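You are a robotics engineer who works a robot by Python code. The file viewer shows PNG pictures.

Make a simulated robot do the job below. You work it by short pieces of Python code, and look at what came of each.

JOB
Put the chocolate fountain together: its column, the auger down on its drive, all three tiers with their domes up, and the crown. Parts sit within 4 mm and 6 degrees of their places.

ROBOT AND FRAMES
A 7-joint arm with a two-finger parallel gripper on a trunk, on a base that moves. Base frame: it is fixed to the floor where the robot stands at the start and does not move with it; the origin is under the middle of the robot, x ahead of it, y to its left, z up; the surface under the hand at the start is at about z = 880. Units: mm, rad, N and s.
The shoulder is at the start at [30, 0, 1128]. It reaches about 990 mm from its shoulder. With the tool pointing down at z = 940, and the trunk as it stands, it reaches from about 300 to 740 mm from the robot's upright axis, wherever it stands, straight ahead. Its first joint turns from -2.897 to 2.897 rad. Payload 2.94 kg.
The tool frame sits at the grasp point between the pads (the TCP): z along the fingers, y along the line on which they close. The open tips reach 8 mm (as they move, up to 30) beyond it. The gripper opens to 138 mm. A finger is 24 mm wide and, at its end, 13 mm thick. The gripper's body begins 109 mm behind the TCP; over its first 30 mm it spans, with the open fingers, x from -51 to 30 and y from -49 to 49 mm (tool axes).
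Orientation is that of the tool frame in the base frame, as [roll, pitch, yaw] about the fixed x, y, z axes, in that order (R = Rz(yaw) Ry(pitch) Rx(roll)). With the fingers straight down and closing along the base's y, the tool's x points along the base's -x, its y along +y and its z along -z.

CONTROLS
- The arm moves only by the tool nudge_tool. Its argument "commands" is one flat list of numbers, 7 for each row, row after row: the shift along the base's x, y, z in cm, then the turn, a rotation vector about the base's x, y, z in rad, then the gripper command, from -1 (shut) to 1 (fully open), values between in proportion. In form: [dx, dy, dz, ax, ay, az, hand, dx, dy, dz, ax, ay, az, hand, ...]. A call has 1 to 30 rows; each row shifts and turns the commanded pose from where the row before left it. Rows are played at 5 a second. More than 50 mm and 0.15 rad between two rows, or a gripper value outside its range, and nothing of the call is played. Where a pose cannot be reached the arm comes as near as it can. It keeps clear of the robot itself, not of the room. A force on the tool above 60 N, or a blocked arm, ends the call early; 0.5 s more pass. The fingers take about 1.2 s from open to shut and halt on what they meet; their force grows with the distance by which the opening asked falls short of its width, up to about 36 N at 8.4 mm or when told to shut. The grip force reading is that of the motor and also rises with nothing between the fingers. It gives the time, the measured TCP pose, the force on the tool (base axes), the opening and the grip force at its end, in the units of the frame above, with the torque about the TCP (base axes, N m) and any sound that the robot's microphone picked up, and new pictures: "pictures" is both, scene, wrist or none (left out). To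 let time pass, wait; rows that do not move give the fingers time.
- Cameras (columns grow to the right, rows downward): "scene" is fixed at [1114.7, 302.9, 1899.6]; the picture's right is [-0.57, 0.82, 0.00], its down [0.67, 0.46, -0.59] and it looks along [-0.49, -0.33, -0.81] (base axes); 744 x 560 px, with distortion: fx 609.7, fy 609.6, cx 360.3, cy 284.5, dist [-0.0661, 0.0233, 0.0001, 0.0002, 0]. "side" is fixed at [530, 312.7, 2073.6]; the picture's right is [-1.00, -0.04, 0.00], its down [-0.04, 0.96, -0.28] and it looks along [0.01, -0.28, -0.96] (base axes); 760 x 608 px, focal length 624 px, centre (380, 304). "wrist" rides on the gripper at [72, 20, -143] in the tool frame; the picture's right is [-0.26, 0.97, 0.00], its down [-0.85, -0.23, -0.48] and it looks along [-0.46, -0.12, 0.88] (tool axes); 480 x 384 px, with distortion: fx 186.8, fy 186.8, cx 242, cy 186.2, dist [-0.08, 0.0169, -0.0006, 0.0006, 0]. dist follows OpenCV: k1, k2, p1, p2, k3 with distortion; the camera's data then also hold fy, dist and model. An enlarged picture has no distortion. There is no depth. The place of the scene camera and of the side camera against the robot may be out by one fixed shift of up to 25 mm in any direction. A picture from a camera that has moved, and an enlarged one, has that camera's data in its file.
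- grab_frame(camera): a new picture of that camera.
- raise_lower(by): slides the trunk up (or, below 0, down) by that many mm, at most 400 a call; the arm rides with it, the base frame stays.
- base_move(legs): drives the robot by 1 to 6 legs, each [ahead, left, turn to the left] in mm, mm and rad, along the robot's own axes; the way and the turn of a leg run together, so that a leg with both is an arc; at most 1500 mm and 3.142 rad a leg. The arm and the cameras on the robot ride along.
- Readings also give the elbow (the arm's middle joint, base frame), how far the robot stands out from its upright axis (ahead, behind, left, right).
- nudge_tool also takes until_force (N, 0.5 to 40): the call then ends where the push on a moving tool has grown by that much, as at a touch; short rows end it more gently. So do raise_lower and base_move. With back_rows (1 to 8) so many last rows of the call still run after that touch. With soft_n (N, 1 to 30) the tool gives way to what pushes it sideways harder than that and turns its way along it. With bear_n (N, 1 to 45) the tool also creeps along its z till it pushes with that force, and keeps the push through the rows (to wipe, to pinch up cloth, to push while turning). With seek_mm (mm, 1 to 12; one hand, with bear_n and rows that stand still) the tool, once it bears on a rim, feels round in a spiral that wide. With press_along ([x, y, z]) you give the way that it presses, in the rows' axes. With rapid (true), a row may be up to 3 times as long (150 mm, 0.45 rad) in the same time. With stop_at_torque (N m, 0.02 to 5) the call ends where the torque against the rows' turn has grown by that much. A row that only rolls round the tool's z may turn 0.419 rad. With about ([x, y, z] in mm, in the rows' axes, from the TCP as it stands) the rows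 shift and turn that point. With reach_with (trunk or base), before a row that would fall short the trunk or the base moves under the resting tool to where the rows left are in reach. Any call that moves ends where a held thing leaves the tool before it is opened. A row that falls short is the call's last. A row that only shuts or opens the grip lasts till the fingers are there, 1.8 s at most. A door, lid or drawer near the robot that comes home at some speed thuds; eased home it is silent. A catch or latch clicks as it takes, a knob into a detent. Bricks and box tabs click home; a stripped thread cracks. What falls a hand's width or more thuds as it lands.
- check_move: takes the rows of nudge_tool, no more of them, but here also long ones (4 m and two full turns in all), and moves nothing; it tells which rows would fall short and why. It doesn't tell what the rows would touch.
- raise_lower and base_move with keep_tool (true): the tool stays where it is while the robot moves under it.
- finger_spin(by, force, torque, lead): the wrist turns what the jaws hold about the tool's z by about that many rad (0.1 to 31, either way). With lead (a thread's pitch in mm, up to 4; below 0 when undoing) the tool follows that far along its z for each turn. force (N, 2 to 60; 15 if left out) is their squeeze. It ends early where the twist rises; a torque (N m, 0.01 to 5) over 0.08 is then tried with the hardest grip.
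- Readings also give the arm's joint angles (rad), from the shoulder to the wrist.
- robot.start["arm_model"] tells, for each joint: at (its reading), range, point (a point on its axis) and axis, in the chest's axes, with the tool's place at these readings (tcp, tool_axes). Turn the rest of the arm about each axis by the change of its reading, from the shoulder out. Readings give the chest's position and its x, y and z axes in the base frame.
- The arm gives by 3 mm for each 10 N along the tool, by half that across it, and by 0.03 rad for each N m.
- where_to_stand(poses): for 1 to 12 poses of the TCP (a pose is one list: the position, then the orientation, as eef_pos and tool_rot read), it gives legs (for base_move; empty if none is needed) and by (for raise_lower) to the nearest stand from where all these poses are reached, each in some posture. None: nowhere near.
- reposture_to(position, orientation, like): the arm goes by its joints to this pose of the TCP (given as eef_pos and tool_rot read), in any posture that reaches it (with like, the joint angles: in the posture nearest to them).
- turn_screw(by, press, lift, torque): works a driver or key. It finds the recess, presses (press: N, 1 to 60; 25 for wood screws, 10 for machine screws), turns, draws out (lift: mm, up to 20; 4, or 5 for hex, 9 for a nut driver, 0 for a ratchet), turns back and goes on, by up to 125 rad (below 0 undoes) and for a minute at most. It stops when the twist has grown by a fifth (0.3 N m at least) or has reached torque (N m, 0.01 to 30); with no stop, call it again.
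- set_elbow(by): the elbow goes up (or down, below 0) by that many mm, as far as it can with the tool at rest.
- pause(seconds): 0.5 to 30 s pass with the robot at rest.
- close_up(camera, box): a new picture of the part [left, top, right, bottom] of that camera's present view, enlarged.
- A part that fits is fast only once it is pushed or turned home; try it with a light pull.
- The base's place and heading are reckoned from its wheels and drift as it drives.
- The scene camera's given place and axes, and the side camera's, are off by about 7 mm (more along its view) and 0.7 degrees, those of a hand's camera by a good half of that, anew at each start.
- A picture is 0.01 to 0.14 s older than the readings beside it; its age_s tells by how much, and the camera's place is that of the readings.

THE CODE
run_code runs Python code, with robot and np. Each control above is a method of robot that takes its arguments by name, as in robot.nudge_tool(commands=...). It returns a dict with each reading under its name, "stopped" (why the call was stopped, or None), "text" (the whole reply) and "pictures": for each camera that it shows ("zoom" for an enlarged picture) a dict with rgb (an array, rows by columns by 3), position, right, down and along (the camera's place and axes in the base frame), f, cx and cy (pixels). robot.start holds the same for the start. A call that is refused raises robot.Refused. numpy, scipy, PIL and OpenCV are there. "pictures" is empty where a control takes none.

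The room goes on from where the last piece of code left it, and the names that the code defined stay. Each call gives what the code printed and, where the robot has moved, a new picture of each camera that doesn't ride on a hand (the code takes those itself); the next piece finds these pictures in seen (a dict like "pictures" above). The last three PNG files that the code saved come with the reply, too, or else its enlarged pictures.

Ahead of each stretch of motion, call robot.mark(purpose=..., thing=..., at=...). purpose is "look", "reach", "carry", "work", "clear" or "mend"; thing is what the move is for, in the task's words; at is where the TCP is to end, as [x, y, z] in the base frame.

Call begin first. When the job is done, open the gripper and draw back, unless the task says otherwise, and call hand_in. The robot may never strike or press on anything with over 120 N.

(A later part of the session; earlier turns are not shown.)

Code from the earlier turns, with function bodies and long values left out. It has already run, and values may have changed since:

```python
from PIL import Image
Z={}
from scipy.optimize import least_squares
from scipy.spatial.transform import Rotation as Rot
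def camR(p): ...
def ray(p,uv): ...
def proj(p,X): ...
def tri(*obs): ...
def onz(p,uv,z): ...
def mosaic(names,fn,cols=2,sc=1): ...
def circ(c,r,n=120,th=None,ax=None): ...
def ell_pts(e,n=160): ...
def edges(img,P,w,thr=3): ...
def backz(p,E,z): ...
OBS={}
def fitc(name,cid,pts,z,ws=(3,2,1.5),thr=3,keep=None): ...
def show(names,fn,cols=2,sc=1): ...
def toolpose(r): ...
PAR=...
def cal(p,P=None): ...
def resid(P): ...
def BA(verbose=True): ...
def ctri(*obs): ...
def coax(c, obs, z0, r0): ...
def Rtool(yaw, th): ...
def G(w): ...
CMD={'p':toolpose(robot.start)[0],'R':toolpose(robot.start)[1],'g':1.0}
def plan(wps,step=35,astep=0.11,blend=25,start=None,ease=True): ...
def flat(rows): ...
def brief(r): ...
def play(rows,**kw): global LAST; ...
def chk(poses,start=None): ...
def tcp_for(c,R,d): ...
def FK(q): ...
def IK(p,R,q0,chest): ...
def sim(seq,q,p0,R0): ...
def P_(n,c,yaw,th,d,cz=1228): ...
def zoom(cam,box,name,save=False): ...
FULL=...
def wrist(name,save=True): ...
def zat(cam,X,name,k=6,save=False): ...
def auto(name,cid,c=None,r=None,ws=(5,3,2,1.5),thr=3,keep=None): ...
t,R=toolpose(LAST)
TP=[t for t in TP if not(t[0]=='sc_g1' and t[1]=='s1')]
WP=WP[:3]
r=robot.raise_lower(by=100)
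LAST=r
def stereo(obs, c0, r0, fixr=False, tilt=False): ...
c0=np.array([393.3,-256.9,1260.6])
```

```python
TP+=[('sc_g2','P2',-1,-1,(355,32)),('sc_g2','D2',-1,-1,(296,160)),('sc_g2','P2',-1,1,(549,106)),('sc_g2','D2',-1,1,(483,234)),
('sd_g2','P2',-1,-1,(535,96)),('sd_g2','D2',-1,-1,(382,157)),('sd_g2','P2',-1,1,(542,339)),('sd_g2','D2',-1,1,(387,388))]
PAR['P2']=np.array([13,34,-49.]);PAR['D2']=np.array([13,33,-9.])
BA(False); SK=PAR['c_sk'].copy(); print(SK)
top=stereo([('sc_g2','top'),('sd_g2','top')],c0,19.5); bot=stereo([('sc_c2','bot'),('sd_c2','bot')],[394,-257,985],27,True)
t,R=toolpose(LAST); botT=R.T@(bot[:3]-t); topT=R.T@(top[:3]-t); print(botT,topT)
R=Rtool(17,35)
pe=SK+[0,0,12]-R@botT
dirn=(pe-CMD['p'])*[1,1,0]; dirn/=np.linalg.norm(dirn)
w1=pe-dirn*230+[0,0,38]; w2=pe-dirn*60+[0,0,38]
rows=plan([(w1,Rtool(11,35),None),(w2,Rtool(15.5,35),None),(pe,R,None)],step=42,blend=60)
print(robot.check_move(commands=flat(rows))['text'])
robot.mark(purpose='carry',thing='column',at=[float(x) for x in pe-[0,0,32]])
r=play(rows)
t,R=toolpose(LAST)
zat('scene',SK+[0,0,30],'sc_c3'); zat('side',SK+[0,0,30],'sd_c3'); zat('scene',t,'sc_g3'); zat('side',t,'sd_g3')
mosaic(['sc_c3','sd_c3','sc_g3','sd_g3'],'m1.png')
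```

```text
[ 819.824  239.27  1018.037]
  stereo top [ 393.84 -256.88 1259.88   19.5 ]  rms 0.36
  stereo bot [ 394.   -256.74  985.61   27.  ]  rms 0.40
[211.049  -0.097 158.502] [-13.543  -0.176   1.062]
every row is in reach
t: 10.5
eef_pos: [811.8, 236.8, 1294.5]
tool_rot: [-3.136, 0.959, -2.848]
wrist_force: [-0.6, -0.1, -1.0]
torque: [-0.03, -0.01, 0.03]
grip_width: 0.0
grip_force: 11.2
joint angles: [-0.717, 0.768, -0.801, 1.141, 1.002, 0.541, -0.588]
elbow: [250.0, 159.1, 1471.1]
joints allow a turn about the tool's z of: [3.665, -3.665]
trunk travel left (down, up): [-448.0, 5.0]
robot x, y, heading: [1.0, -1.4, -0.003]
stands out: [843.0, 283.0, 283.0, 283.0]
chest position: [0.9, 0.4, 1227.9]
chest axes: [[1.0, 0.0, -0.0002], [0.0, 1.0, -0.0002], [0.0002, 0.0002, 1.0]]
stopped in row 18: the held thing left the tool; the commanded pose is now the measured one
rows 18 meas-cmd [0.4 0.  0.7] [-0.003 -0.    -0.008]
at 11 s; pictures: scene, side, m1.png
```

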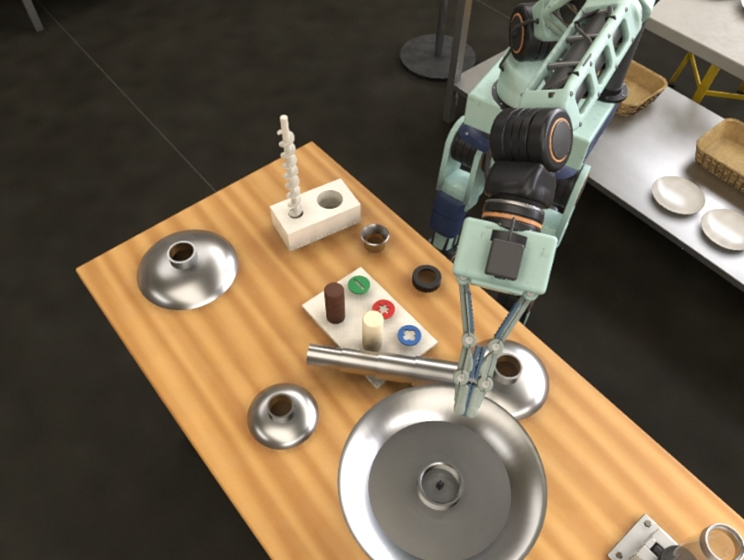

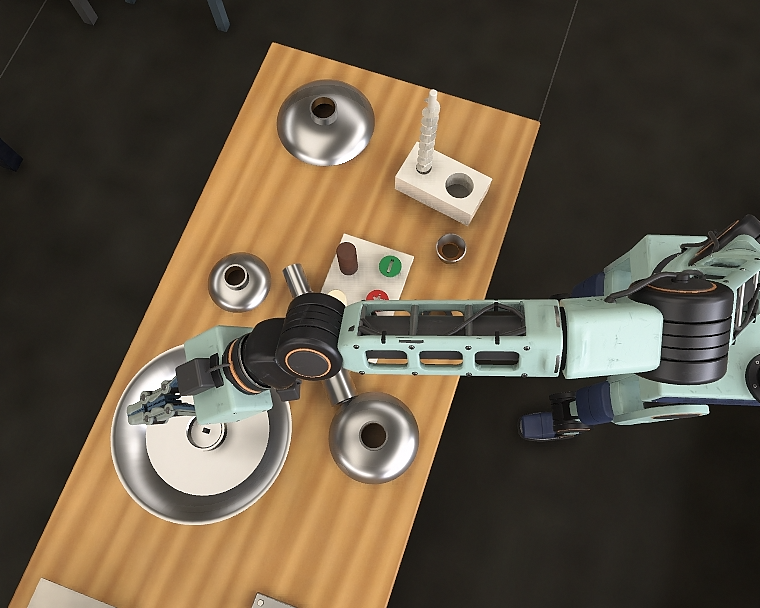

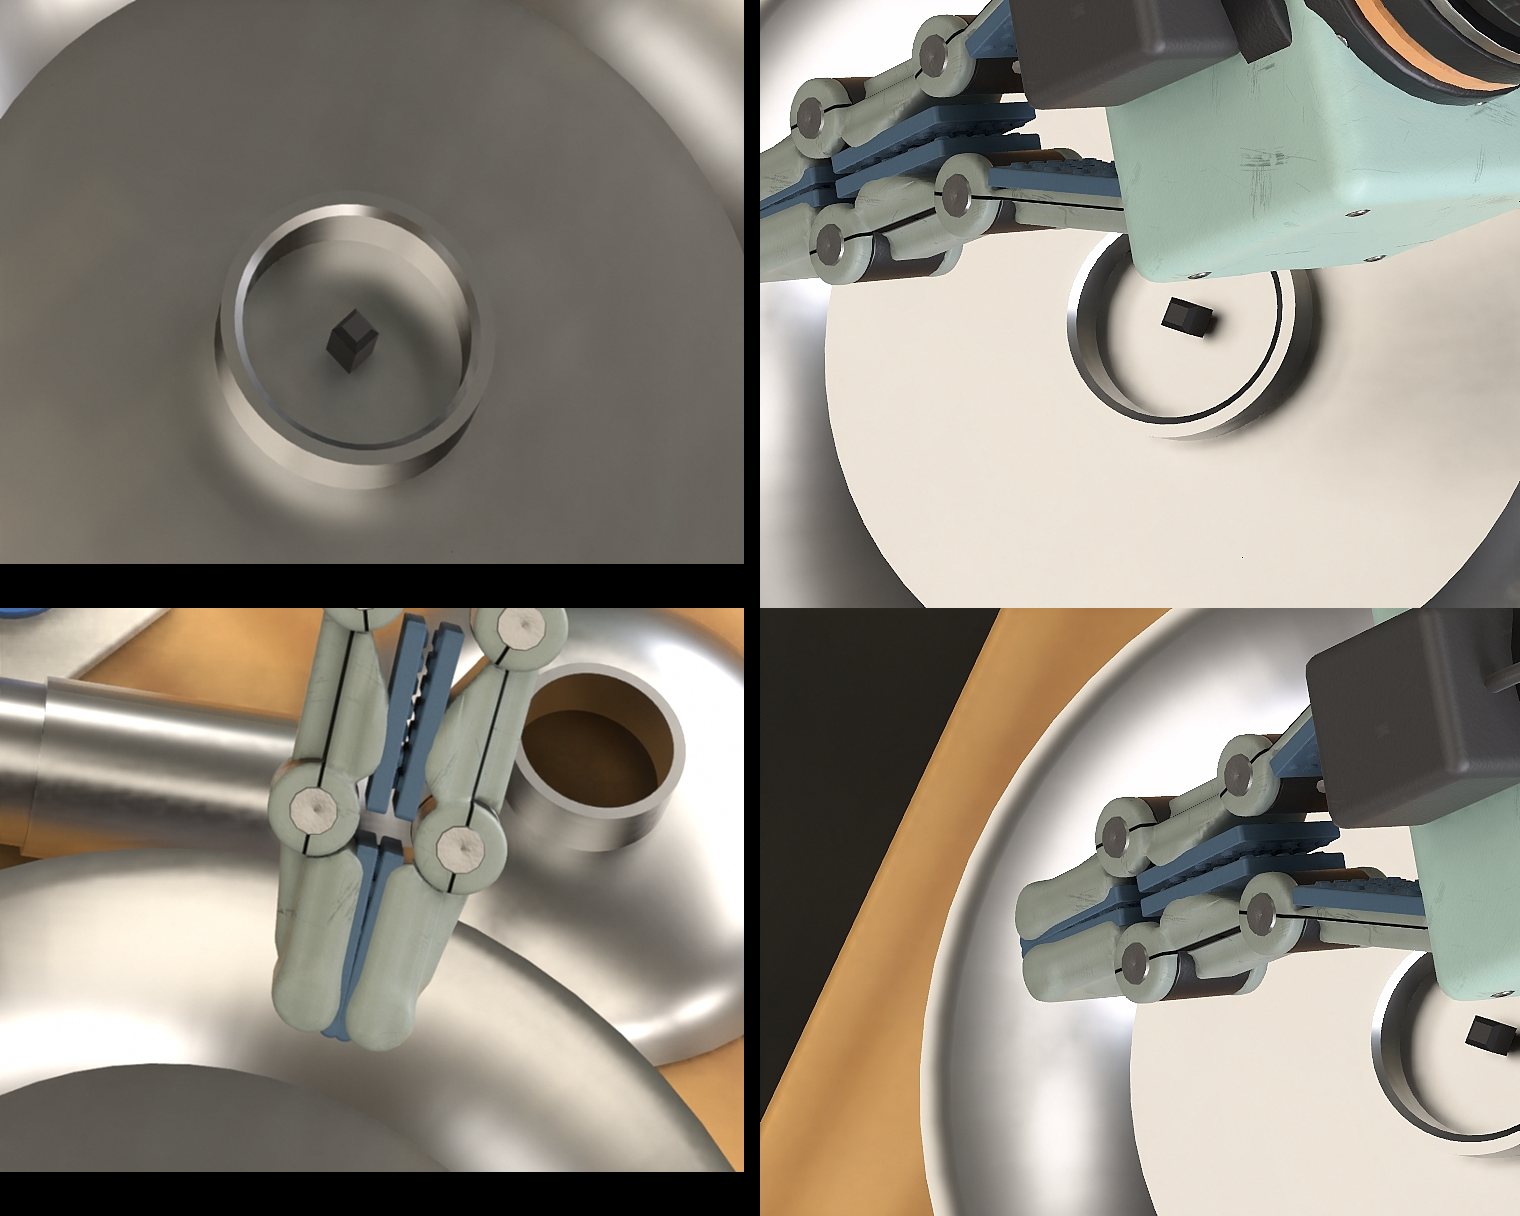

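```python
print({k:v for k,v in LAST.items() if k not in('pictures','text')})
wrist('w3')
zoom('scene',[290,260,510,425],'sc_l3',True)
zoom('side',[250,230,450,430],'sd_l3',True)
```

```text
{'stopped': 'stopped in row 18: the held thing left the tool; the commanded pose is now the measured one', 't': 10.5, 'eef_pos': [811.8, 236.8, 1294.5], 'tool_rot': [-3.136, 0.959, -2.848], 'wrist_force': [-0.6, -0.1, -1.0], 'torque': [-0.03, -0.01, 0.03], 'grip_width': 0.0, 'grip_force': 11.2, 'joint angles': [-0.717, 0.768, -0.801, 1.141, 1.002, 0.541, -0.588], 'elbow': [250.0, 159.1, 1471.1], "joints allow a turn about the tool's z of": [3.665, -3.665], 'trunk travel left (down, up)': [-448.0, 5.0], 'robot x, y, heading': [1.0, -1.4, -0.003], 'stands out': [843.0, 283.0, 283.0, 283.0], 'chest position': [0.9, 0.4, 1227.9], 'chest axes': [[1.0, 0.0, -0.0002], [0.0, 1.0, -0.0002], [0.0002, 0.0002, 1.0]], 'stopped in row 18': 'the held thing left the tool; the commanded pose is now the measured one'}
mount [  71.742   16.94  -143.443] [-0.262  0.965 -0.003 -0.848 -0.231 -0.478 -0.462 -0.122  0.878]
at 11 s; pictures: w3.png, sc_l3.png, sd_l3.png
```

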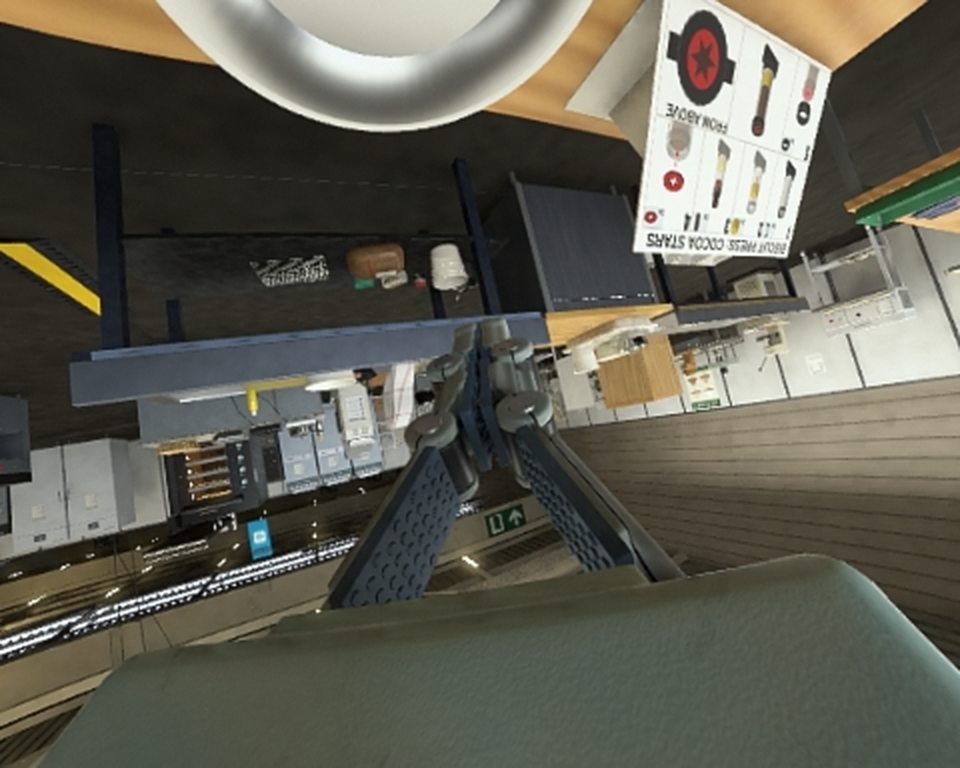

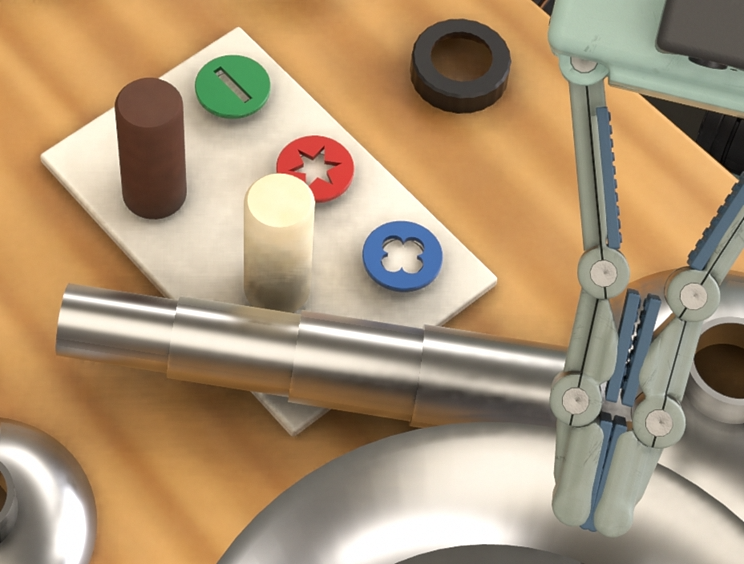

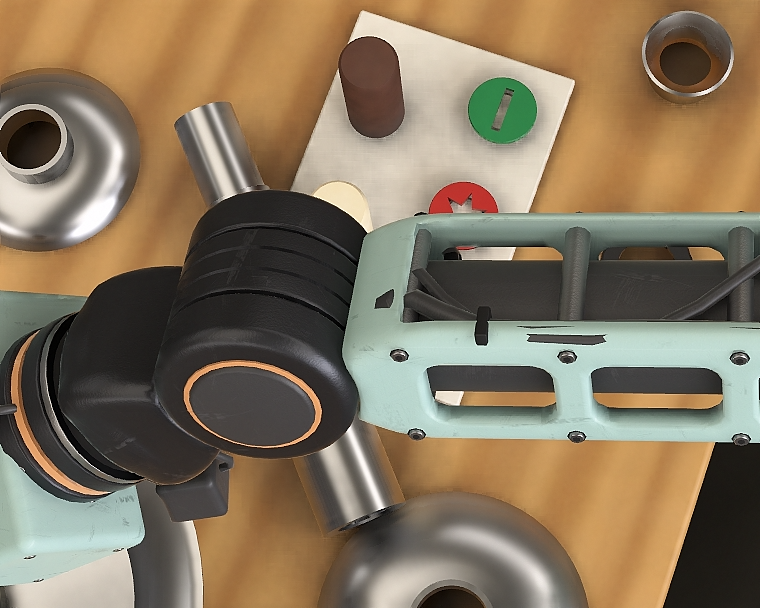

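```python
print({k:PAR[k].round(1) for k in ('P','D','P1','D1','P2','D2')})
zat('scene',[670,-10,910],'sc_l4',save=True); zat('side',[690,-50,910],'sd_l4',save=True); zat('side',[590,170,910],'sd_l5',save=True)
zat('side',PAR['c_t2'],'sd_t2b'); zat('scene',PAR['c_t2'],'sc_t2b'); zat('side',PAR['c_t3'],'sd_t3b'); zat('scene',PAR['c_t3'],'sc_t3b')
for k in('t2','t3'):
    for c in('sc','sd'): auto(f'{c}_{k}b','x',PAR['c_'+k],PAR[f'r_{k}i'][0])
    stereo([(f'sc_{k}b','x'),(f'sd_{k}b','x')],PAR['c_'+k],PAR[f'r_{k}i'][0]); print(PAR['c_'+k])
for c in('sc','sd'): auto(f'{c}_c3','x',SK,PAR['r_sko'][0],ws=(3,2,1.5))
stereo([('sc_c3','x'),('sd_c3','x')],SK,29.5); print(SK)
```

```text
{'P': array([ 12.7,  84.2, -70.2]), 'D': array([ 13.1,  82.9, -30.4]), 'P1': array([ 13.3,  49.8, -50.8]), 'D1': array([ 13.5,  48.8, -11.1]), 'P2': array([ 13.1,  33.7, -48.2]), 'D2': array([13.2, 32.8, -8.1])}
sc_t2b x [529.898 224.695  23.009] n 148 rms 0.18
sd_t2b x [545.071 229.303  22.781] n 160 rms 0.14
  stereo x [544.24 231.09 927.85  22.39]  rms 0.22
[544.686 230.48  927.854]
sc_t3b x [821.198 -67.841  20.39 ] n 160 rms 0.10
sd_t3b x [827.536 -65.585  20.211] n 160 rms 0.15
  stereo x [822.37 -59.27 921.94  19.89]  rms 0.14
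[822.399 -59.125 922.187]
sc_c3 x [813.038 237.691  30.373] n 140 rms 0.16
sd_c3 x [825.735 238.027  29.958] n 114 rms 0.26
  stereo x [ 819.84  239.26 1018.01   29.51]  rms 0.22
[ 819.824  239.27  1018.037]
at 11 s; pictures: sc_l4.png, sd_l4.png, sd_l5.png
```

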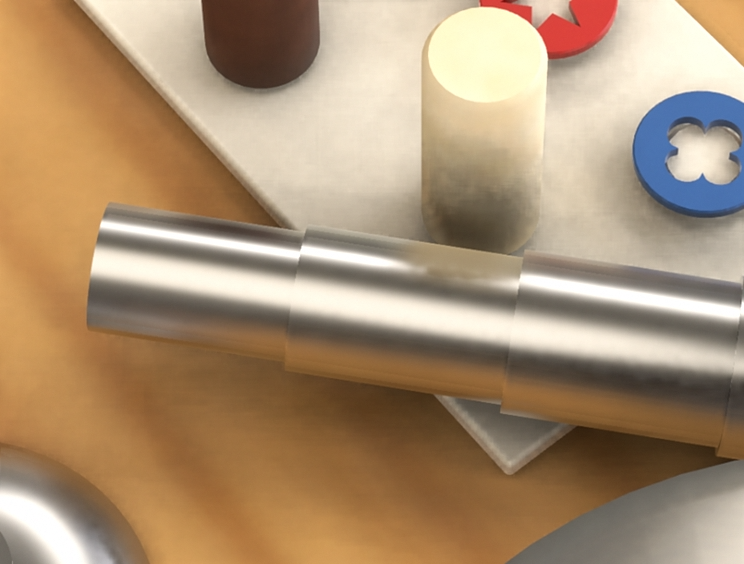

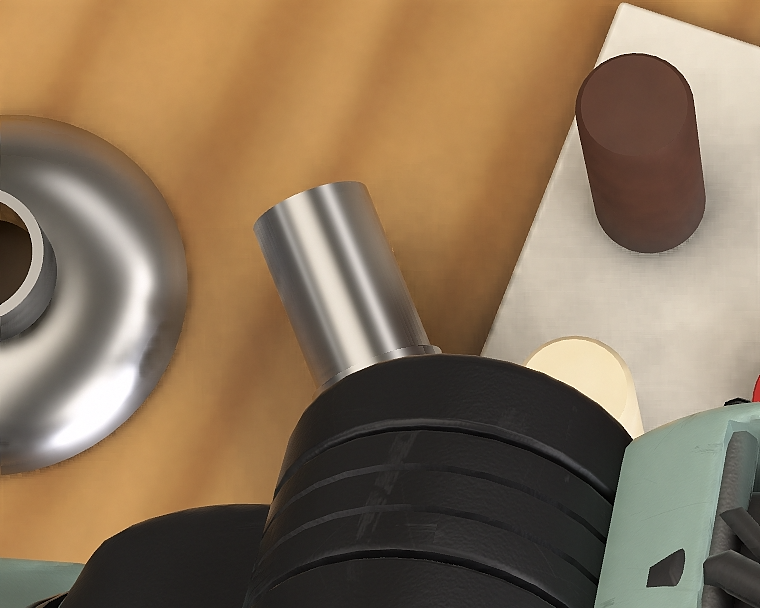

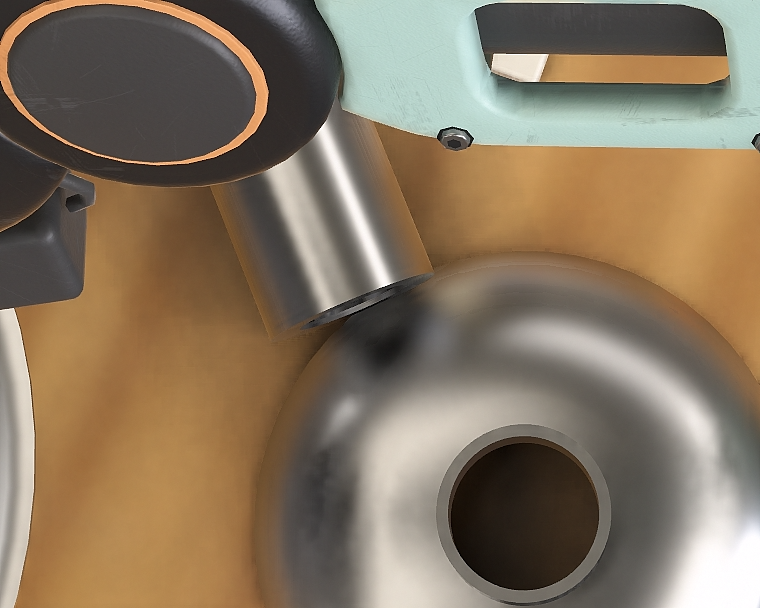

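```python
LC=275.
def f(q):
    a=q[:3]; u=np.array([np.cos(q[3])*np.cos(q[4]),np.sin(q[3])*np.cos(q[4]),np.sin(q[4])]); o=[]
    for n,s,uv in [('sc_l4',LC,(99,266)),('sc_l4',LC-60,(295.5,299)),('sc_l4',LC-125,(513,332)),('sc_l4',LC-190,(730.5,365.5)),('sd_l4',LC,(309,206.5)),('sd_l5',0,(352,307))]:
        o+=list(proj(cal(n),a+s*u)[0]-uv)
    return o
r=least_squares(f,[600,165,908,-1.17,0.03]); print(r.x,np.degrees(r.x[3:]),r.fun.round(1))
A=r.x[:3]; hd,el=r.x[3:]; U=np.array([np.cos(hd)*np.cos(el),np.sin(hd)*np.cos(el),np.sin(el)]); Nn=np.array([-np.sin(hd),np.cos(hd),0])
roll,e=ctri(('sc_l4',(486,56)),('sd_l4',(578,390))); print('roll top',roll,e,'s',(roll-A)@U,'n',(roll-A)@Nn)
print('roll before',onz(cal(FULL['scene']),(370,327),roll[2]))
pc=onz(cal('sc_l4'),(510,468),887); print('tray corner',pc,(pc-A)@U,(pc-A)@Nn)
print('tray z',ctri(('sc_l3',(42,156)),('sd_l3',(362,11))))
print('bowl',(SK-A)@U,(SK-A)@Nn)
sg=112; C=A+sg*U; print(C)
yawc=np.degrees(hd); 
Rg=Rtool(yawc,90+20-np.degrees(el)); print(Rg[:,2]@U, np.sin(np.radians(20)))
pg=tcp_for(C,Rg,9)
chk([(pg-Rg[:,2]*150,Rg),(pg,Rg),(pg+[0,0,100],Rg),(np.array([680,20,1200]),Rtool(-20,20)),(tcp_for([*SK[:2],1180],Rtool(0,20),9),Rtool(0,20)),(tcp_for([*SK[:2],1110],Rtool(0,20),9),Rtool(0,20))])
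```

```text
[599.564 170.163 907.022  -1.138   0.049] [-65.177   2.822] [-0.3  0.2  1.  -1.6 -1.  -0.5 -1.7  0.2 -0.4  2.1  0.   0.7]
roll top [619.3  -4.3 977.2] [0.5, 0.5] s 169.88282757992212 n -55.331243839601456
roll before [636.619   1.913 977.2  ]
tray corner [688.725  50.893 887.   ] 144.52001585982825 30.851110773837704
tray z (array([ 620.2, -166.9,  886.7]), [0.3, 0.3])
bowl 35.178487647284015 228.92230728951904
[646.527  68.635 912.537]
-0.34202014332566855 0.3420201433256687
every row is in reach
at 11 s; pictures: scene, side
```

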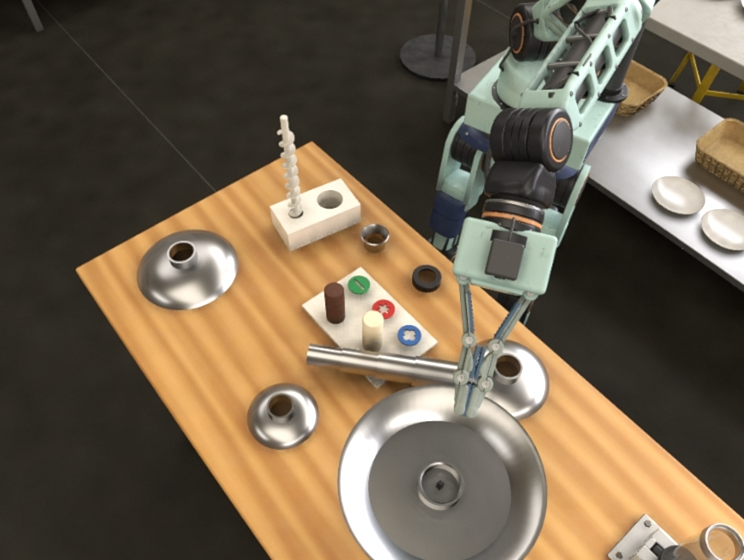

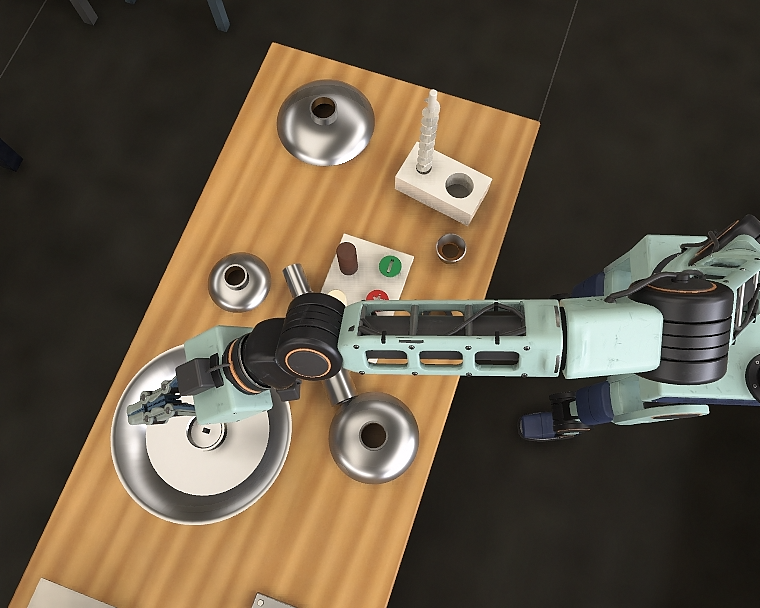

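```python
sg=112; C=A+sg*U; TH=16
Rg=Rtool(yawc,90+TH-np.degrees(el)); pg=tcp_for(C,Rg,10)
rows=plan([(pg-Rg[:,2]*150,Rg,G(74)),(pg,Rg,None)],step=36,astep=0.14,blend=40)
print(len(rows),robot.check_move(commands=flat(rows))['text'])
robot.mark(purpose='mend',thing='column',at=[float(x) for x in pg])
r=play(rows)
t,R=toolpose(LAST); wrist('w4'); zat('scene',C+[0,0,20],'sc_g4',save=True); zat('side',C+[0,0,20],'sd_g4',save=True)
print(R.T@(C-t))
```

```text
19 every row is in reach
t: 15.3
eef_pos: [647.9, 67.1, 924.4]
tool_rot: [3.137, -0.232, 2.004]
wrist_force: [0.2, 0.1, -0.9]
torque: [-0.01, -0.01, 0.03]
grip_width: 73.5
grip_force: 0.1
joint angles: [-0.41, 1.269, -0.859, 1.079, 1.077, 1.323, 0.674]
elbow: [361.6, 115.9, 1313.2]
joints allow a turn about the tool's z of: [2.269, -4.538]
trunk travel left (down, up): [-448.0, 5.0]
robot x, y, heading: [1.0, -1.4, -0.003]
stands out: [723.0, 283.0, 283.0, 283.0]
chest position: [0.6, 0.2, 1228.0]
chest axes: [[1.0, 0.0, 0.0001], [0.0, 1.0, 0.0001], [-0.0001, -0.0001, 1.0]]
rows 19 meas-cmd [0.4 0.5 2.1] [ 0.004 -0.003 -0.001]
mount [  72.289   18.869 -145.083] [-0.263  0.965 -0.002 -0.849 -0.232 -0.475 -0.459 -0.123  0.88 ]
[-0.811 -0.657 11.995]
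at 15 s; pictures: scene, side, w4.png, sc_g4.png, sd_g4.png
```

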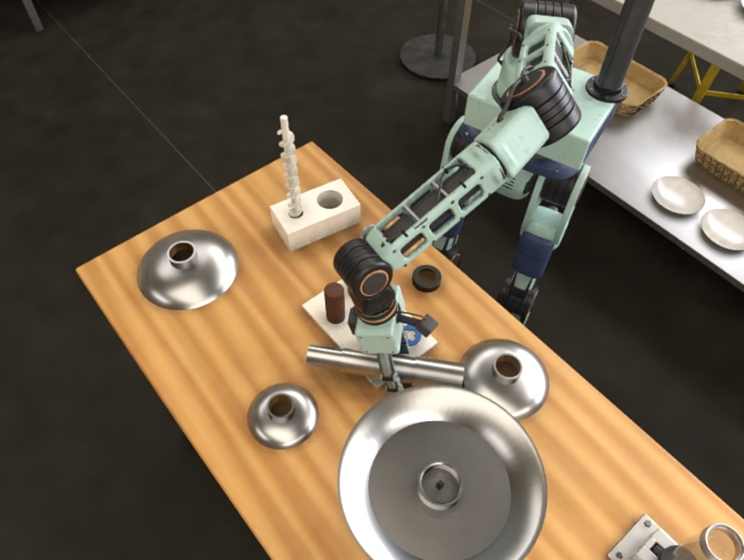

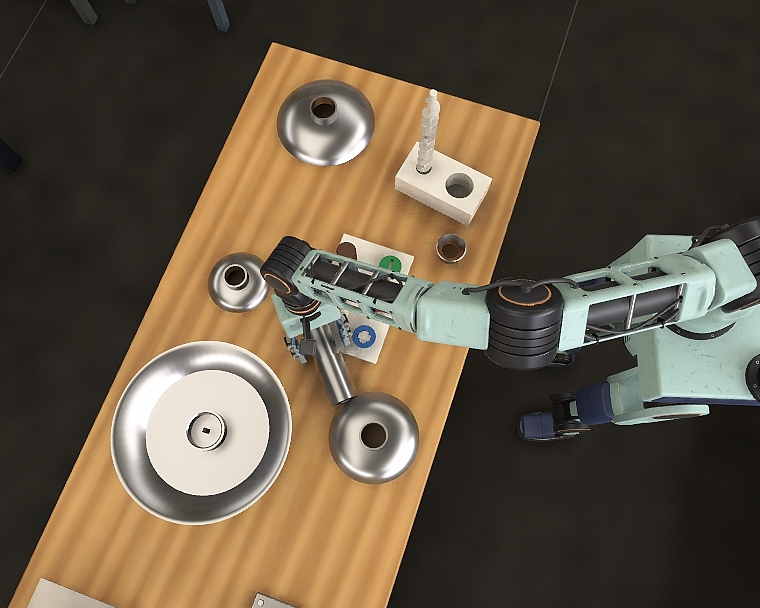

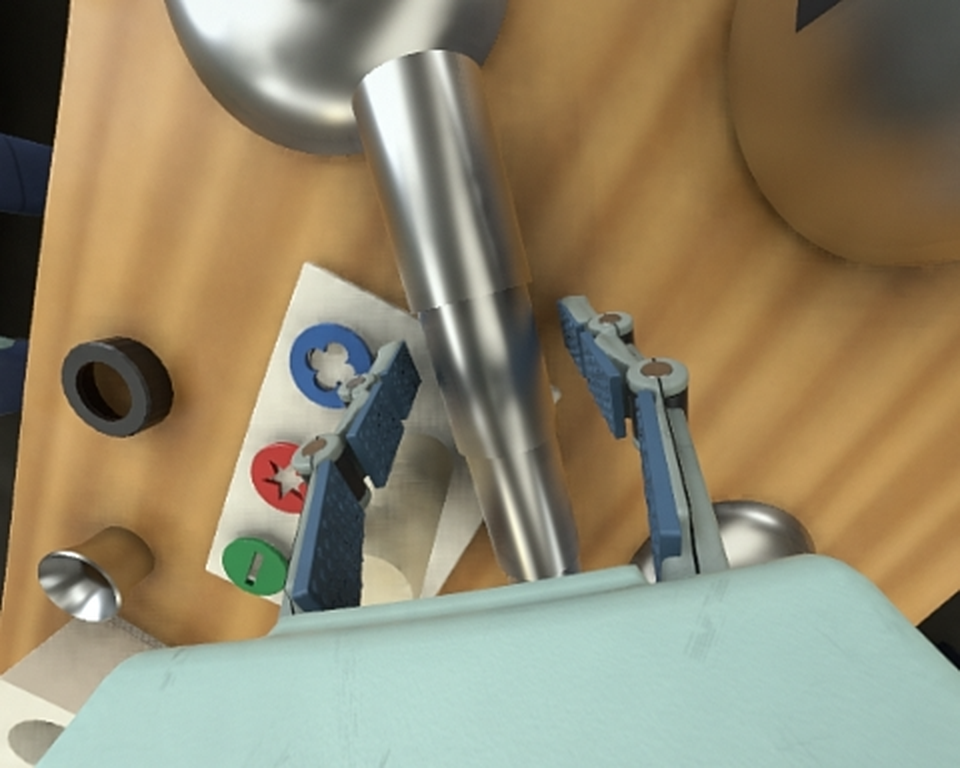

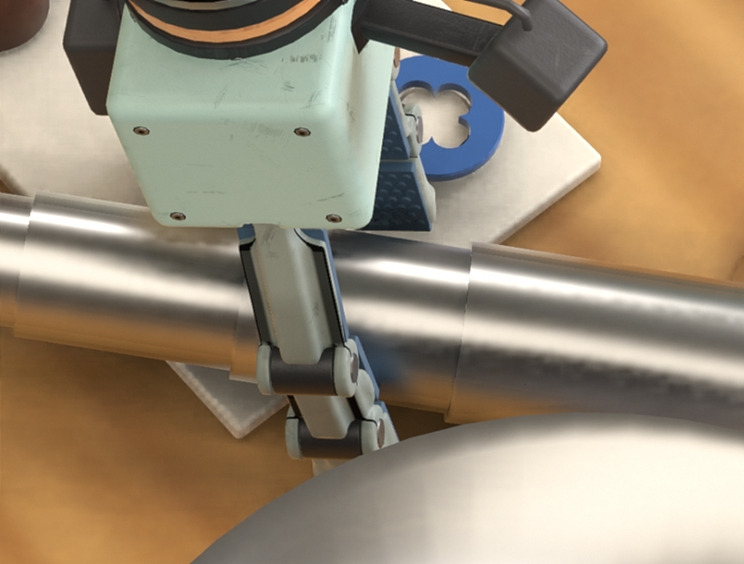

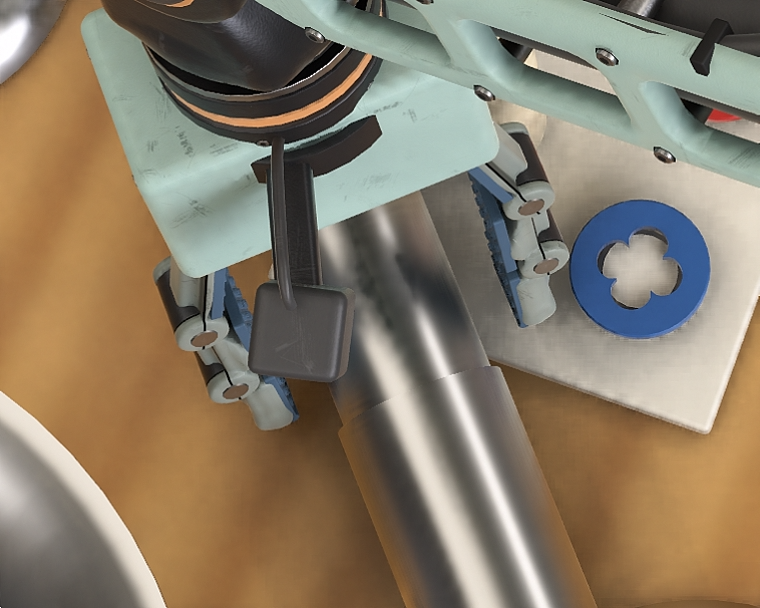

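```python
t0,R0=Z['w0']['tool']; MP=np.array([72.35,18.4,-144.1]); MR=camR(Z['w0'])@R0
def fromcam(p):
    R=camR(p).T@MR; return p['position']-R@MP,R
NOW=None
def tnow():
    global NOW
    p=robot.grab_frame(camera='wrist')['pictures']['wrist']; p['cam']='wrist'; FULL['wrist']=p; NOW=fromcam(p); p['tool']=NOW; return NOW
def zoom(cam,box,name,save=False):
    r=robot.close_up(camera=cam,box=[int(round(b)) for b in box])
    p=r['pictures']['zoom']; p['cam']=cam; p['tool']=NOW; Z[name]=p
    if save: Image.fromarray(p['rgb']).save(name+'.png')
    return p
def wsave(name): Z[name]=FULL['wrist']; Image.fromarray(FULL['wrist']['rgb']).resize((960,768),Image.LANCZOS).save(name+'.png')
t,R=tnow(); print(t,t-CMD['p'])
for n in('sc_g4','sd_g4'): Z[n]['tool']=NOW
for n in('sc_g3','sd_g3','sd_c3'): Z[n]['tool']=fromcam(Z['w3'])
zat('wrist',PAR['c_cr'],'w4_cr',5); auto('w4_cr','cro')
TP+=[('sd_g4','P4',1,-1,(531,207)),('sd_g4','D4',1,-1,(546,266)),('sd_g4','P4',1,1,(204,339)),('sd_g4','D4',1,1,(235,391)),('sc_g4','s1',1,1,(178,216)),('sc_g4','s2',1,1,(333,218)),
('sc_g3','D3',-1,-1,(315,202)),('sc_g3','D3',-1,1,(461,242)),('sc_g3','P3',-1,1,(521,18)),('sd_g3','D3',-1,-1,(355,229)),('sd_g3','D3',-1,1,(375,353)),('sd_g3','P3',-1,-1,(479,168)),('sd_g3','P3',-1,1,(502,304)),
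('sd_c3','s1',1,1,(438,275))]
PAR['P4']=np.array([13,52,-52.]);PAR['D4']=np.array([13,51,-12.]);PAR['P3']=np.array([13,15,-50.]);PAR['D3']=np.array([13,14,-10.])
r=BA()
print([(n,i,(proj(cal(n),Z[n]['tool'][0]+Z[n]['tool'][1]@(PAR[i]*[sx,sy,1]))[0]-uv).round(1).tolist()) for n,i,sx,sy,uv in TP[-14:]])
robot.mark(purpose='mend',thing='column',at=[float(x) for x in pg+[0,0,35]])
r=play([[0,0,0,0,0,0,-1]])
tnow(); zoom('wrist',[160,20,360,180],'wa')
if 44<r['grip_width']<52:
    r=play(plan([(CMD['p']+[0,0,35]+U*4,None,None)],step=15)+[[0,0,0,0,0,0,-1]]*2)
    tnow(); zoom('wrist',[160,20,360,180],'wb')
    mosaic(['wa','wb'],'m1.png')
```

```text
[648.817  67.18  925.306] [1.333 0.614 3.033]
w4_cr cro [ 400.79  -142.287   30.375] n 154 rms 0.33
rms 0.3803981680588142
scene [ -0.533   1.664   3.115   5.444  -6.135 -16.657] +- [3.6 4.  5.9 0.7 0.4 0.3]
side [ 2.146 -0.627  0.869  4.206  7.824 -2.49 ] +- [4.  3.5 5.9 0.4 0.7 0.3]
wrist [ 0.421 -1.291  4.903  3.04   0.351 -0.851] +- [0.1 0.1 0.1 0.7 0.4 0.3]
shift [ -6.847  -4.73  -18.531] +- [4.1 3.8 5.8]
P [ 12.889  83.876 -69.999] +- [0.3 0.2 0.3]
D [ 13.302  82.555 -30.421] +- [0.4 0.3 0.4]
s1 [ -20.736   47.371 -123.908] +- [0.3 0.3 0.4]
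s2 [  20.817   47.522 -123.873] +- [0.3 0.4 0.5]
c_t1 [ 674.036 -423.623  935.998] +- [0.2 0.2 0.3]
c_t2 [545.17  229.747 928.491] +- [0.3 0.2 0.2]
c_t3 [822.464 -59.567 923.275] +- [0.3 0.2 0.4]
c_cr [ 408.092 -135.448  913.197] +- [0.3 0.2 0.2]
c_col [ 394.667 -257.334 1160.569] +- [0.1 0.1 0.2]
c_sk [ 819.855  238.432 1019.083] +- [0.3 0.2 0.4]
r_t1i [24.829] +- [0.]
r_t1o [28.438] +- [0.]
r_t2i [22.337] +- [0.]
r_t2o [25.929] +- [0.]
r_t3i [19.876] +- [0.]
r_t3o [23.436] +- [0.]
r_cro [29.463] +- [0.]
r_colo [19.469] +- [0.]
r_sko [29.472] +- [0.]
P1 [ 13.492  49.631 -50.709] +- [0.3 0.2 0.3]
D1 [ 13.618  48.626 -11.006] +- [0.3 0.2 0.3]
augtop [ 465.387 -293.909 1184.577] +- [0.3 0.3 0.4]
P2 [ 13.131  33.691 -48.103] +- [0.4 0.2 0.2]
D2 [13.297 32.716 -8.078] +- [0.4 0.2 0.3]
P4 [-103.358   63.254  173.927] +- [44.6  4.5 86.3]
D4 [-105.685   62.249  227.248] +- [47.1  4.7 94.8]
P3 [ 10.993  13.657 -53.581] +- [0.5 0.2 0.4]
D3 [ 11.411  12.757 -13.818] +- [0.5 0.2 0.4]
[('sd_g4', 'P4', [0.2, 0.5]), ('sd_g4', 'D4', [-0.0, -0.0]), ('sd_g4', 'P4', [-0.2, -0.5]), ('sd_g4', 'D4', [0.0, 0.0]), ('sc_g4', 's1', [0.3, 2.9]), ('sc_g4', 's2', [0.1, 3.7]), ('sc_g3', 'D3', [-0.4, 0.3]), ('sc_g3', 'D3', [-0.4, -1.3]), ('sc_g3', 'P3', [-0.8, -0.4]), ('sd_g3', 'D3', [0.2, 0.8]), ('sd_g3', 'D3', [-0.2, 2.0]), ('sd_g3', 'P3', [0.1, -0.1]), ('sd_g3', 'P3', [-0.1, 1.0]), ('sd_c3', 's1', [-11.1, 0.6])]
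t: 16.4
eef_pos: [648.0, 67.3, 924.5]
tool_rot: [3.141, -0.23, 2.003]
wrist_force: [0.0, 0.6, 0.5]
mean force: [-0.16, -0.21, -0.06]
torque: [0.01, 0.01, 0.02]
grip_width: 47.6
grip_force: 35.2
joint angles: [-0.408, 1.272, -0.859, 1.072, 1.073, 1.328, 0.681]
elbow: [361.1, 114.4, 1310.8]
joints allow a turn about the tool's z of: [2.269, -4.538]
trunk travel left (down, up): [-448.0, 5.0]
robot x, y, heading: [1.0, -1.4, -0.003]
stands out: [725.0, 283.0, 283.0, 283.0]
chest position: [0.7, 0.3, 1228.0]
chest axes: [[1.0, 0.0, 0.0], [0.0, 1.0, 0.0], [0.0, 0.0, 1.0]]
rows 1 meas-cmd [0.5 0.7 2.2] [ 0.    -0.001 -0.001]
t: 17.9
eef_pos: [650.1, 63.3, 958.5]
tool_rot: [3.141, -0.23, 2.001]
wrist_force: [-0.2, 0.6, -4.4]
mean force: [0.5, 0.14, -3.65]
torque: [-0.04, 0.0, -0.01]
grip_width: 47.6
grip_force: 35.4
joint angles: [-0.405, 1.222, -0.869, 1.07, 1.04, 1.368, 0.695]
elbow: [358.7, 110.0, 1333.1]
joints allow a turn about the tool's z of: [2.269, -4.538]
trunk travel left (down, up): [-448.0, 5.0]
robot x, y, heading: [1.0, -1.4, -0.003]
stands out: [726.0, 283.0, 283.0, 283.0]
chest position: [1.1, 0.4, 1228.0]
chest axes: [[1.0, 0.0, -0.0005], [0.0, 1.0, -0.0001], [0.0005, 0.0001, 1.0]]
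rows 7 meas-cmd [0.9 0.4 1. ] [ 0.    -0.001 -0.003]
at 18 s; pictures: scene, side, m1.png
```

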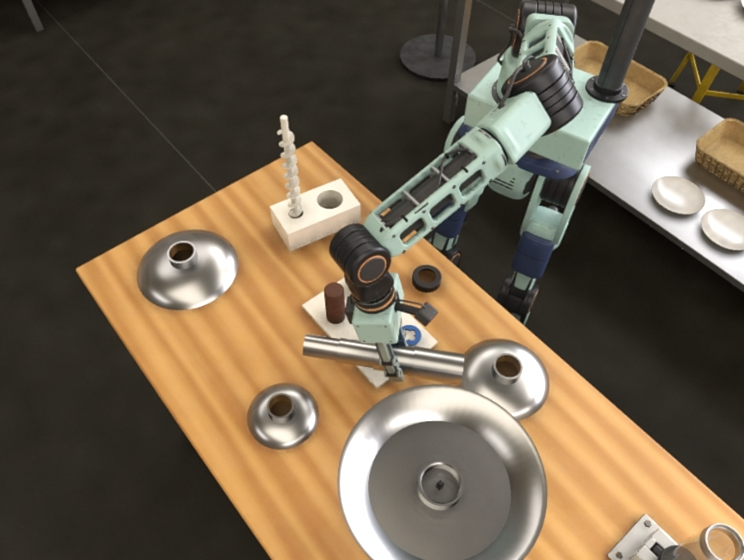

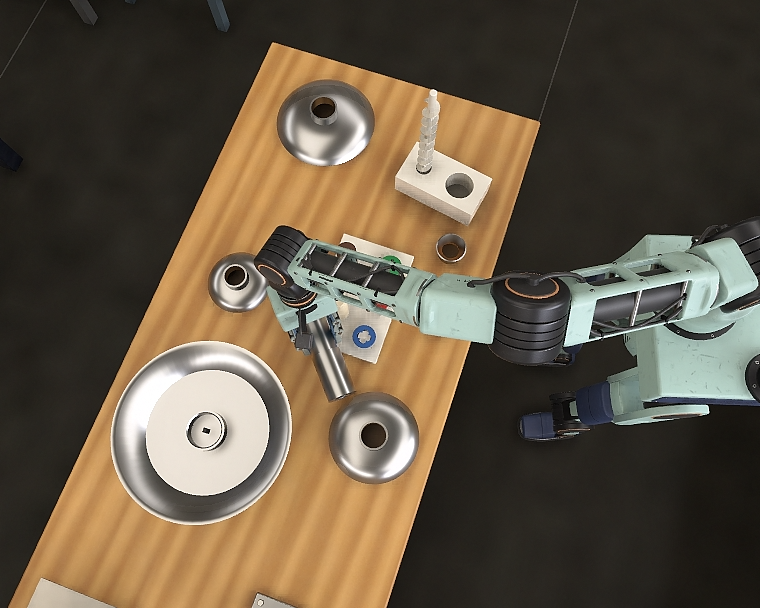

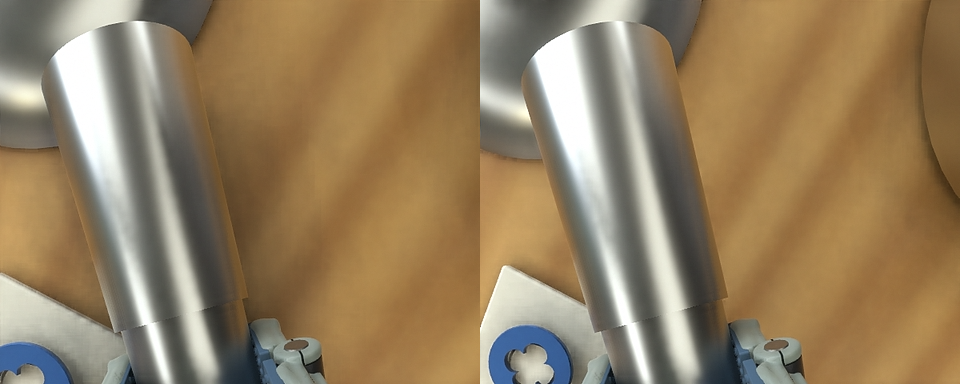

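```python
TP=[t for t in TP if t[1] not in('P4','D4') and t[0]!='sd_c3']; PAR.pop('P4');PAR.pop('D4')
# give each robot pose its own small reading error in the adjustment
def pid(n): return 'e_%d_%d_%d'%tuple(np.round(Z[n]['tool'][0]))
def resid(P):
    out=[];C={}
    def g(n):
        if n not in C:
            q=cal(n,P)
            if q['cam']=='wrist':
                e=P[pid(n)]; t=Z[n]['tool'][0]; D=Rot.from_rotvec(e[3:]/1000).as_matrix()
                q['position']=t+e[:3]+D@(q['position']-t)
                for k in('right','down','along'): q[k]=D@q[k]
            C[n]=q
        return C[n]
    for (n,cid),E in OBS.items():
        if 'r_'+cid not in P: continue
        p=g(n); c=P['c_'+cid[:-1]]; X,t=backz(p,E[::4],c[2])
        out.append((np.hypot(X[:,0]-c[0],X[:,1]-c[1])-P['r_'+cid][0])*p['f']/t/0.7)
    for n,i,sx,sy,uv in TP:
        t,R=Z[n]['tool']; e=P[pid(n)]; R=Rot.from_rotvec(e[3:]/1000).as_matrix()@R
        out.append((proj(g(n),t+e[:3]+R@(P[i]*[sx,sy,1]))[0]-uv)/(2 if Z[n]['cam']=='wrist' else 1.2))
    for n,i,uv in WP: out.append((proj(g(n),P[i])[0]-uv)/1.5)
    for c in('scene','side'): out.append(P[c]/[5,5,9,9,9,9])
    out.append(P['wrist']/[2.5,2.5,4,5,5,5]); out.append(P['shift']/12)
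    for k in P:
        if k[:2]=='e_': out.append(P[k]/[.6,.6,.6,1.7,1.7,1.7])
    return np.concatenate(out)
def addposes():
    for n in [a for (a,c) in OBS if 'r_'+c in PAR and Z[a]['cam']=='wrist']+[t[0] for t in TP]: PAR.setdefault(pid(n),np.zeros(6))
addposes()
# large level circles pin down the vertical
zoom('scene',[330,380,560,560],'sc_bowl'); zoom('side',[100,330,310,530],'sd_bowl')
PAR['c_bf']=np.r_[SK[:2],996.];PAR['r_bfo']=np.array([103.]); auto('sc_bowl','bfo');auto('sd_bowl','bfo')
r=BA(); SK=PAR['c_sk'].copy()
Re=Rtool(0,TH); ce=np.r_[SK[:2],SK[2]+sg+12]; pe=tcp_for(ce,Re,12)
rv=Rot.from_matrix(Re@CMD['R'].T).as_rotvec(); Ri=lambda u:Rot.from_rotvec(rv*u).as_matrix()@CMD['R']
rows=plan([(CMD['p']+[5,0,110],Ri(0.2),None),(np.array([690,105,1185.]),Ri(0.72),None),(pe+[-25,-28,42],Re,None),(pe,Re,None)],step=28,astep=0.1,blend=50)
def trace(rows):
    p,R=CMD['p'].copy(),CMD['R'].copy(); o=[]
    for a in rows: p=p+np.array(a[:3])*10; R=Rot.from_rotvec(a[3:6]).as_matrix()@R; o.append((p,R))
    return o
footT=Re.T@(ce-[0,0,sg]-pe)
for p,R in trace(rows)[::2]:
    f_=p+R@footT; c_=p+R@MP; print(f_.round(),'rad %.0f'%np.hypot(*(f_-SK)[:2]),'cam',c_.round(),'rad %.0f'%np.hypot(*(c_-SK)[:2]))
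print(len(rows),robot.check_move(commands=flat(rows))['text'])
```

```text
sc_bowl bfo [812.318 237.443 105.894] n 141 rms 0.26
sd_bowl bfo [826.101 237.672 104.592] n 160 rms 0.27
rms 0.31207780931662615
scene [ -1.039   1.963   3.232   4.802  -8.586 -16.351] +- [3.6 4.  5.9 0.7 0.9 1. ]
side [ 2.226 -0.442 -0.044  5.405  5.624 -3.092] +- [4.1 3.5 5.9 0.8 0.8 1. ]
wrist [ 0.698 -0.818  4.123  0.706  0.996 -1.944] +- [0.2 0.4 0.8 1.2 1.  1. ]
shift [ -4.12   -5.062 -16.984] +- [4.2 3.9 6. ]
P [ 12.809  84.157 -70.557] +- [0.2 0.2 0.9]
D [ 13.237  82.804 -30.85 ] +- [0.3 0.3 1. ]
s1 [ -20.962   47.636 -124.067] +- [0.3 0.3 0.9]
s2 [  20.815   47.82  -124.421] +- [0.3 0.4 1. ]
c_t1 [ 673.847 -423.85   935.125] +- [0.7 0.7 0.9]
c_t2 [545.509 230.987 928.85 ] +- [0.7 0.7 0.9]
c_t3 [822.947 -59.219 922.591] +- [0.8 0.5 0.9]
c_cr [ 407.675 -134.653  913.188] +- [0.6 0.4 0.9]
c_col [ 394.721 -256.986 1161.135] +- [0.5 0.4 0.9]
c_sk [ 820.852  239.227 1018.959] +- [0.9 0.6 0.9]
r_t1i [24.853] +- [0.]
r_t1o [28.483] +- [0.1]
r_t2i [22.379] +- [0.]
r_t2o [25.978] +- [0.]
r_t3i [19.906] +- [0.]
r_t3o [23.475] +- [0.]
r_cro [29.481] +- [0.]
r_colo [19.494] +- [0.]
r_sko [29.519] +- [0.]
P1 [ 13.293  49.839 -51.047] +- [0.3 0.2 0.9]
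D1 [ 13.46   48.779 -11.26 ] +- [0.3 0.2 0.9]
augtop [ 465.543 -293.728 1185.022] +- [0.6 0.5 0.9]
P2 [ 13.574  33.731 -48.388] +- [1.  0.2 1.1]
D2 [13.695 32.756 -8.303] +- [1.  0.2 1.1]
P3 [ 12.448  13.656 -52.708] +- [1.3 0.2 1.1]
D3 [ 12.794  12.776 -12.875] +- [1.3 0.1 1.1]
e_365_-231_1207 [0.248 0.179 0.305 0.497 0.255 0.025] +- [0.5 0.4 0.5 1.  1.2 1. ]
e_387_-257_1149 [ 0.082 -0.332 -0.066 -0.043 -0.929 -0.59 ] +- [0.6 0.4 0.5 1.  1.3 1.1]
e_649_67_925 [-0.363  0.201 -0.191  1.04  -0.689 -0.477] +- [0.6 0.5 0.6 1.4 1.2 1.2]
e_385_-257_1249 [ 0.    -0.026 -0.     0.304 -0.     0.735] +- [0.6 0.4 0.6 1.7 1.7 1.8]
e_813_236_1295 [ 0.01  -0.034  0.    -0.192 -0.058 -0.262] +- [0.6 0.5 0.6 1.7 1.7 1.6]
c_bf [820.8   239.25  998.774] +- [1.  0.6 1. ]
r_bfo [102.865] +- [0.2]
[600. 166. 947.] rad 232 cam [ 646.  107. 1123.] rad 219
[598. 160. 980.] rad 237 cam [ 628.  117. 1163.] rad 229
[ 598.  154. 1012.] rad 238 cam [ 606.  128. 1201.] rad 242
[ 605.  150. 1028.] rad 234 cam [ 587.  141. 1218.] rad 254
[ 615.  147. 1037.] rad 225 cam [ 571.  152. 1223.] rad 265
[ 629.  142. 1049.] rad 215 cam [ 557.  159. 1225.] rad 275
[ 646.  138. 1062.] rad 202 cam [ 548.  162. 1225.] rad 284
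[ 674.  144. 1072.] rad 175 cam [ 551.  171. 1216.] rad 278
[ 719.  167. 1072.] rad 125 cam [ 575.  194. 1194.] rad 250
[ 771.  197. 1072.] rad 66 cam [ 608.  219. 1170.] rad 214
[ 809.  226. 1051.] rad 18 cam [ 639.  244. 1137.] rad 182
[ 821.  239. 1031.] rad 0 cam [ 651.  258. 1116.] rad 171
23 every row is in reach
at 18 s; pictures: scene, side, 097_zoom.png, 098_zoom.png
```

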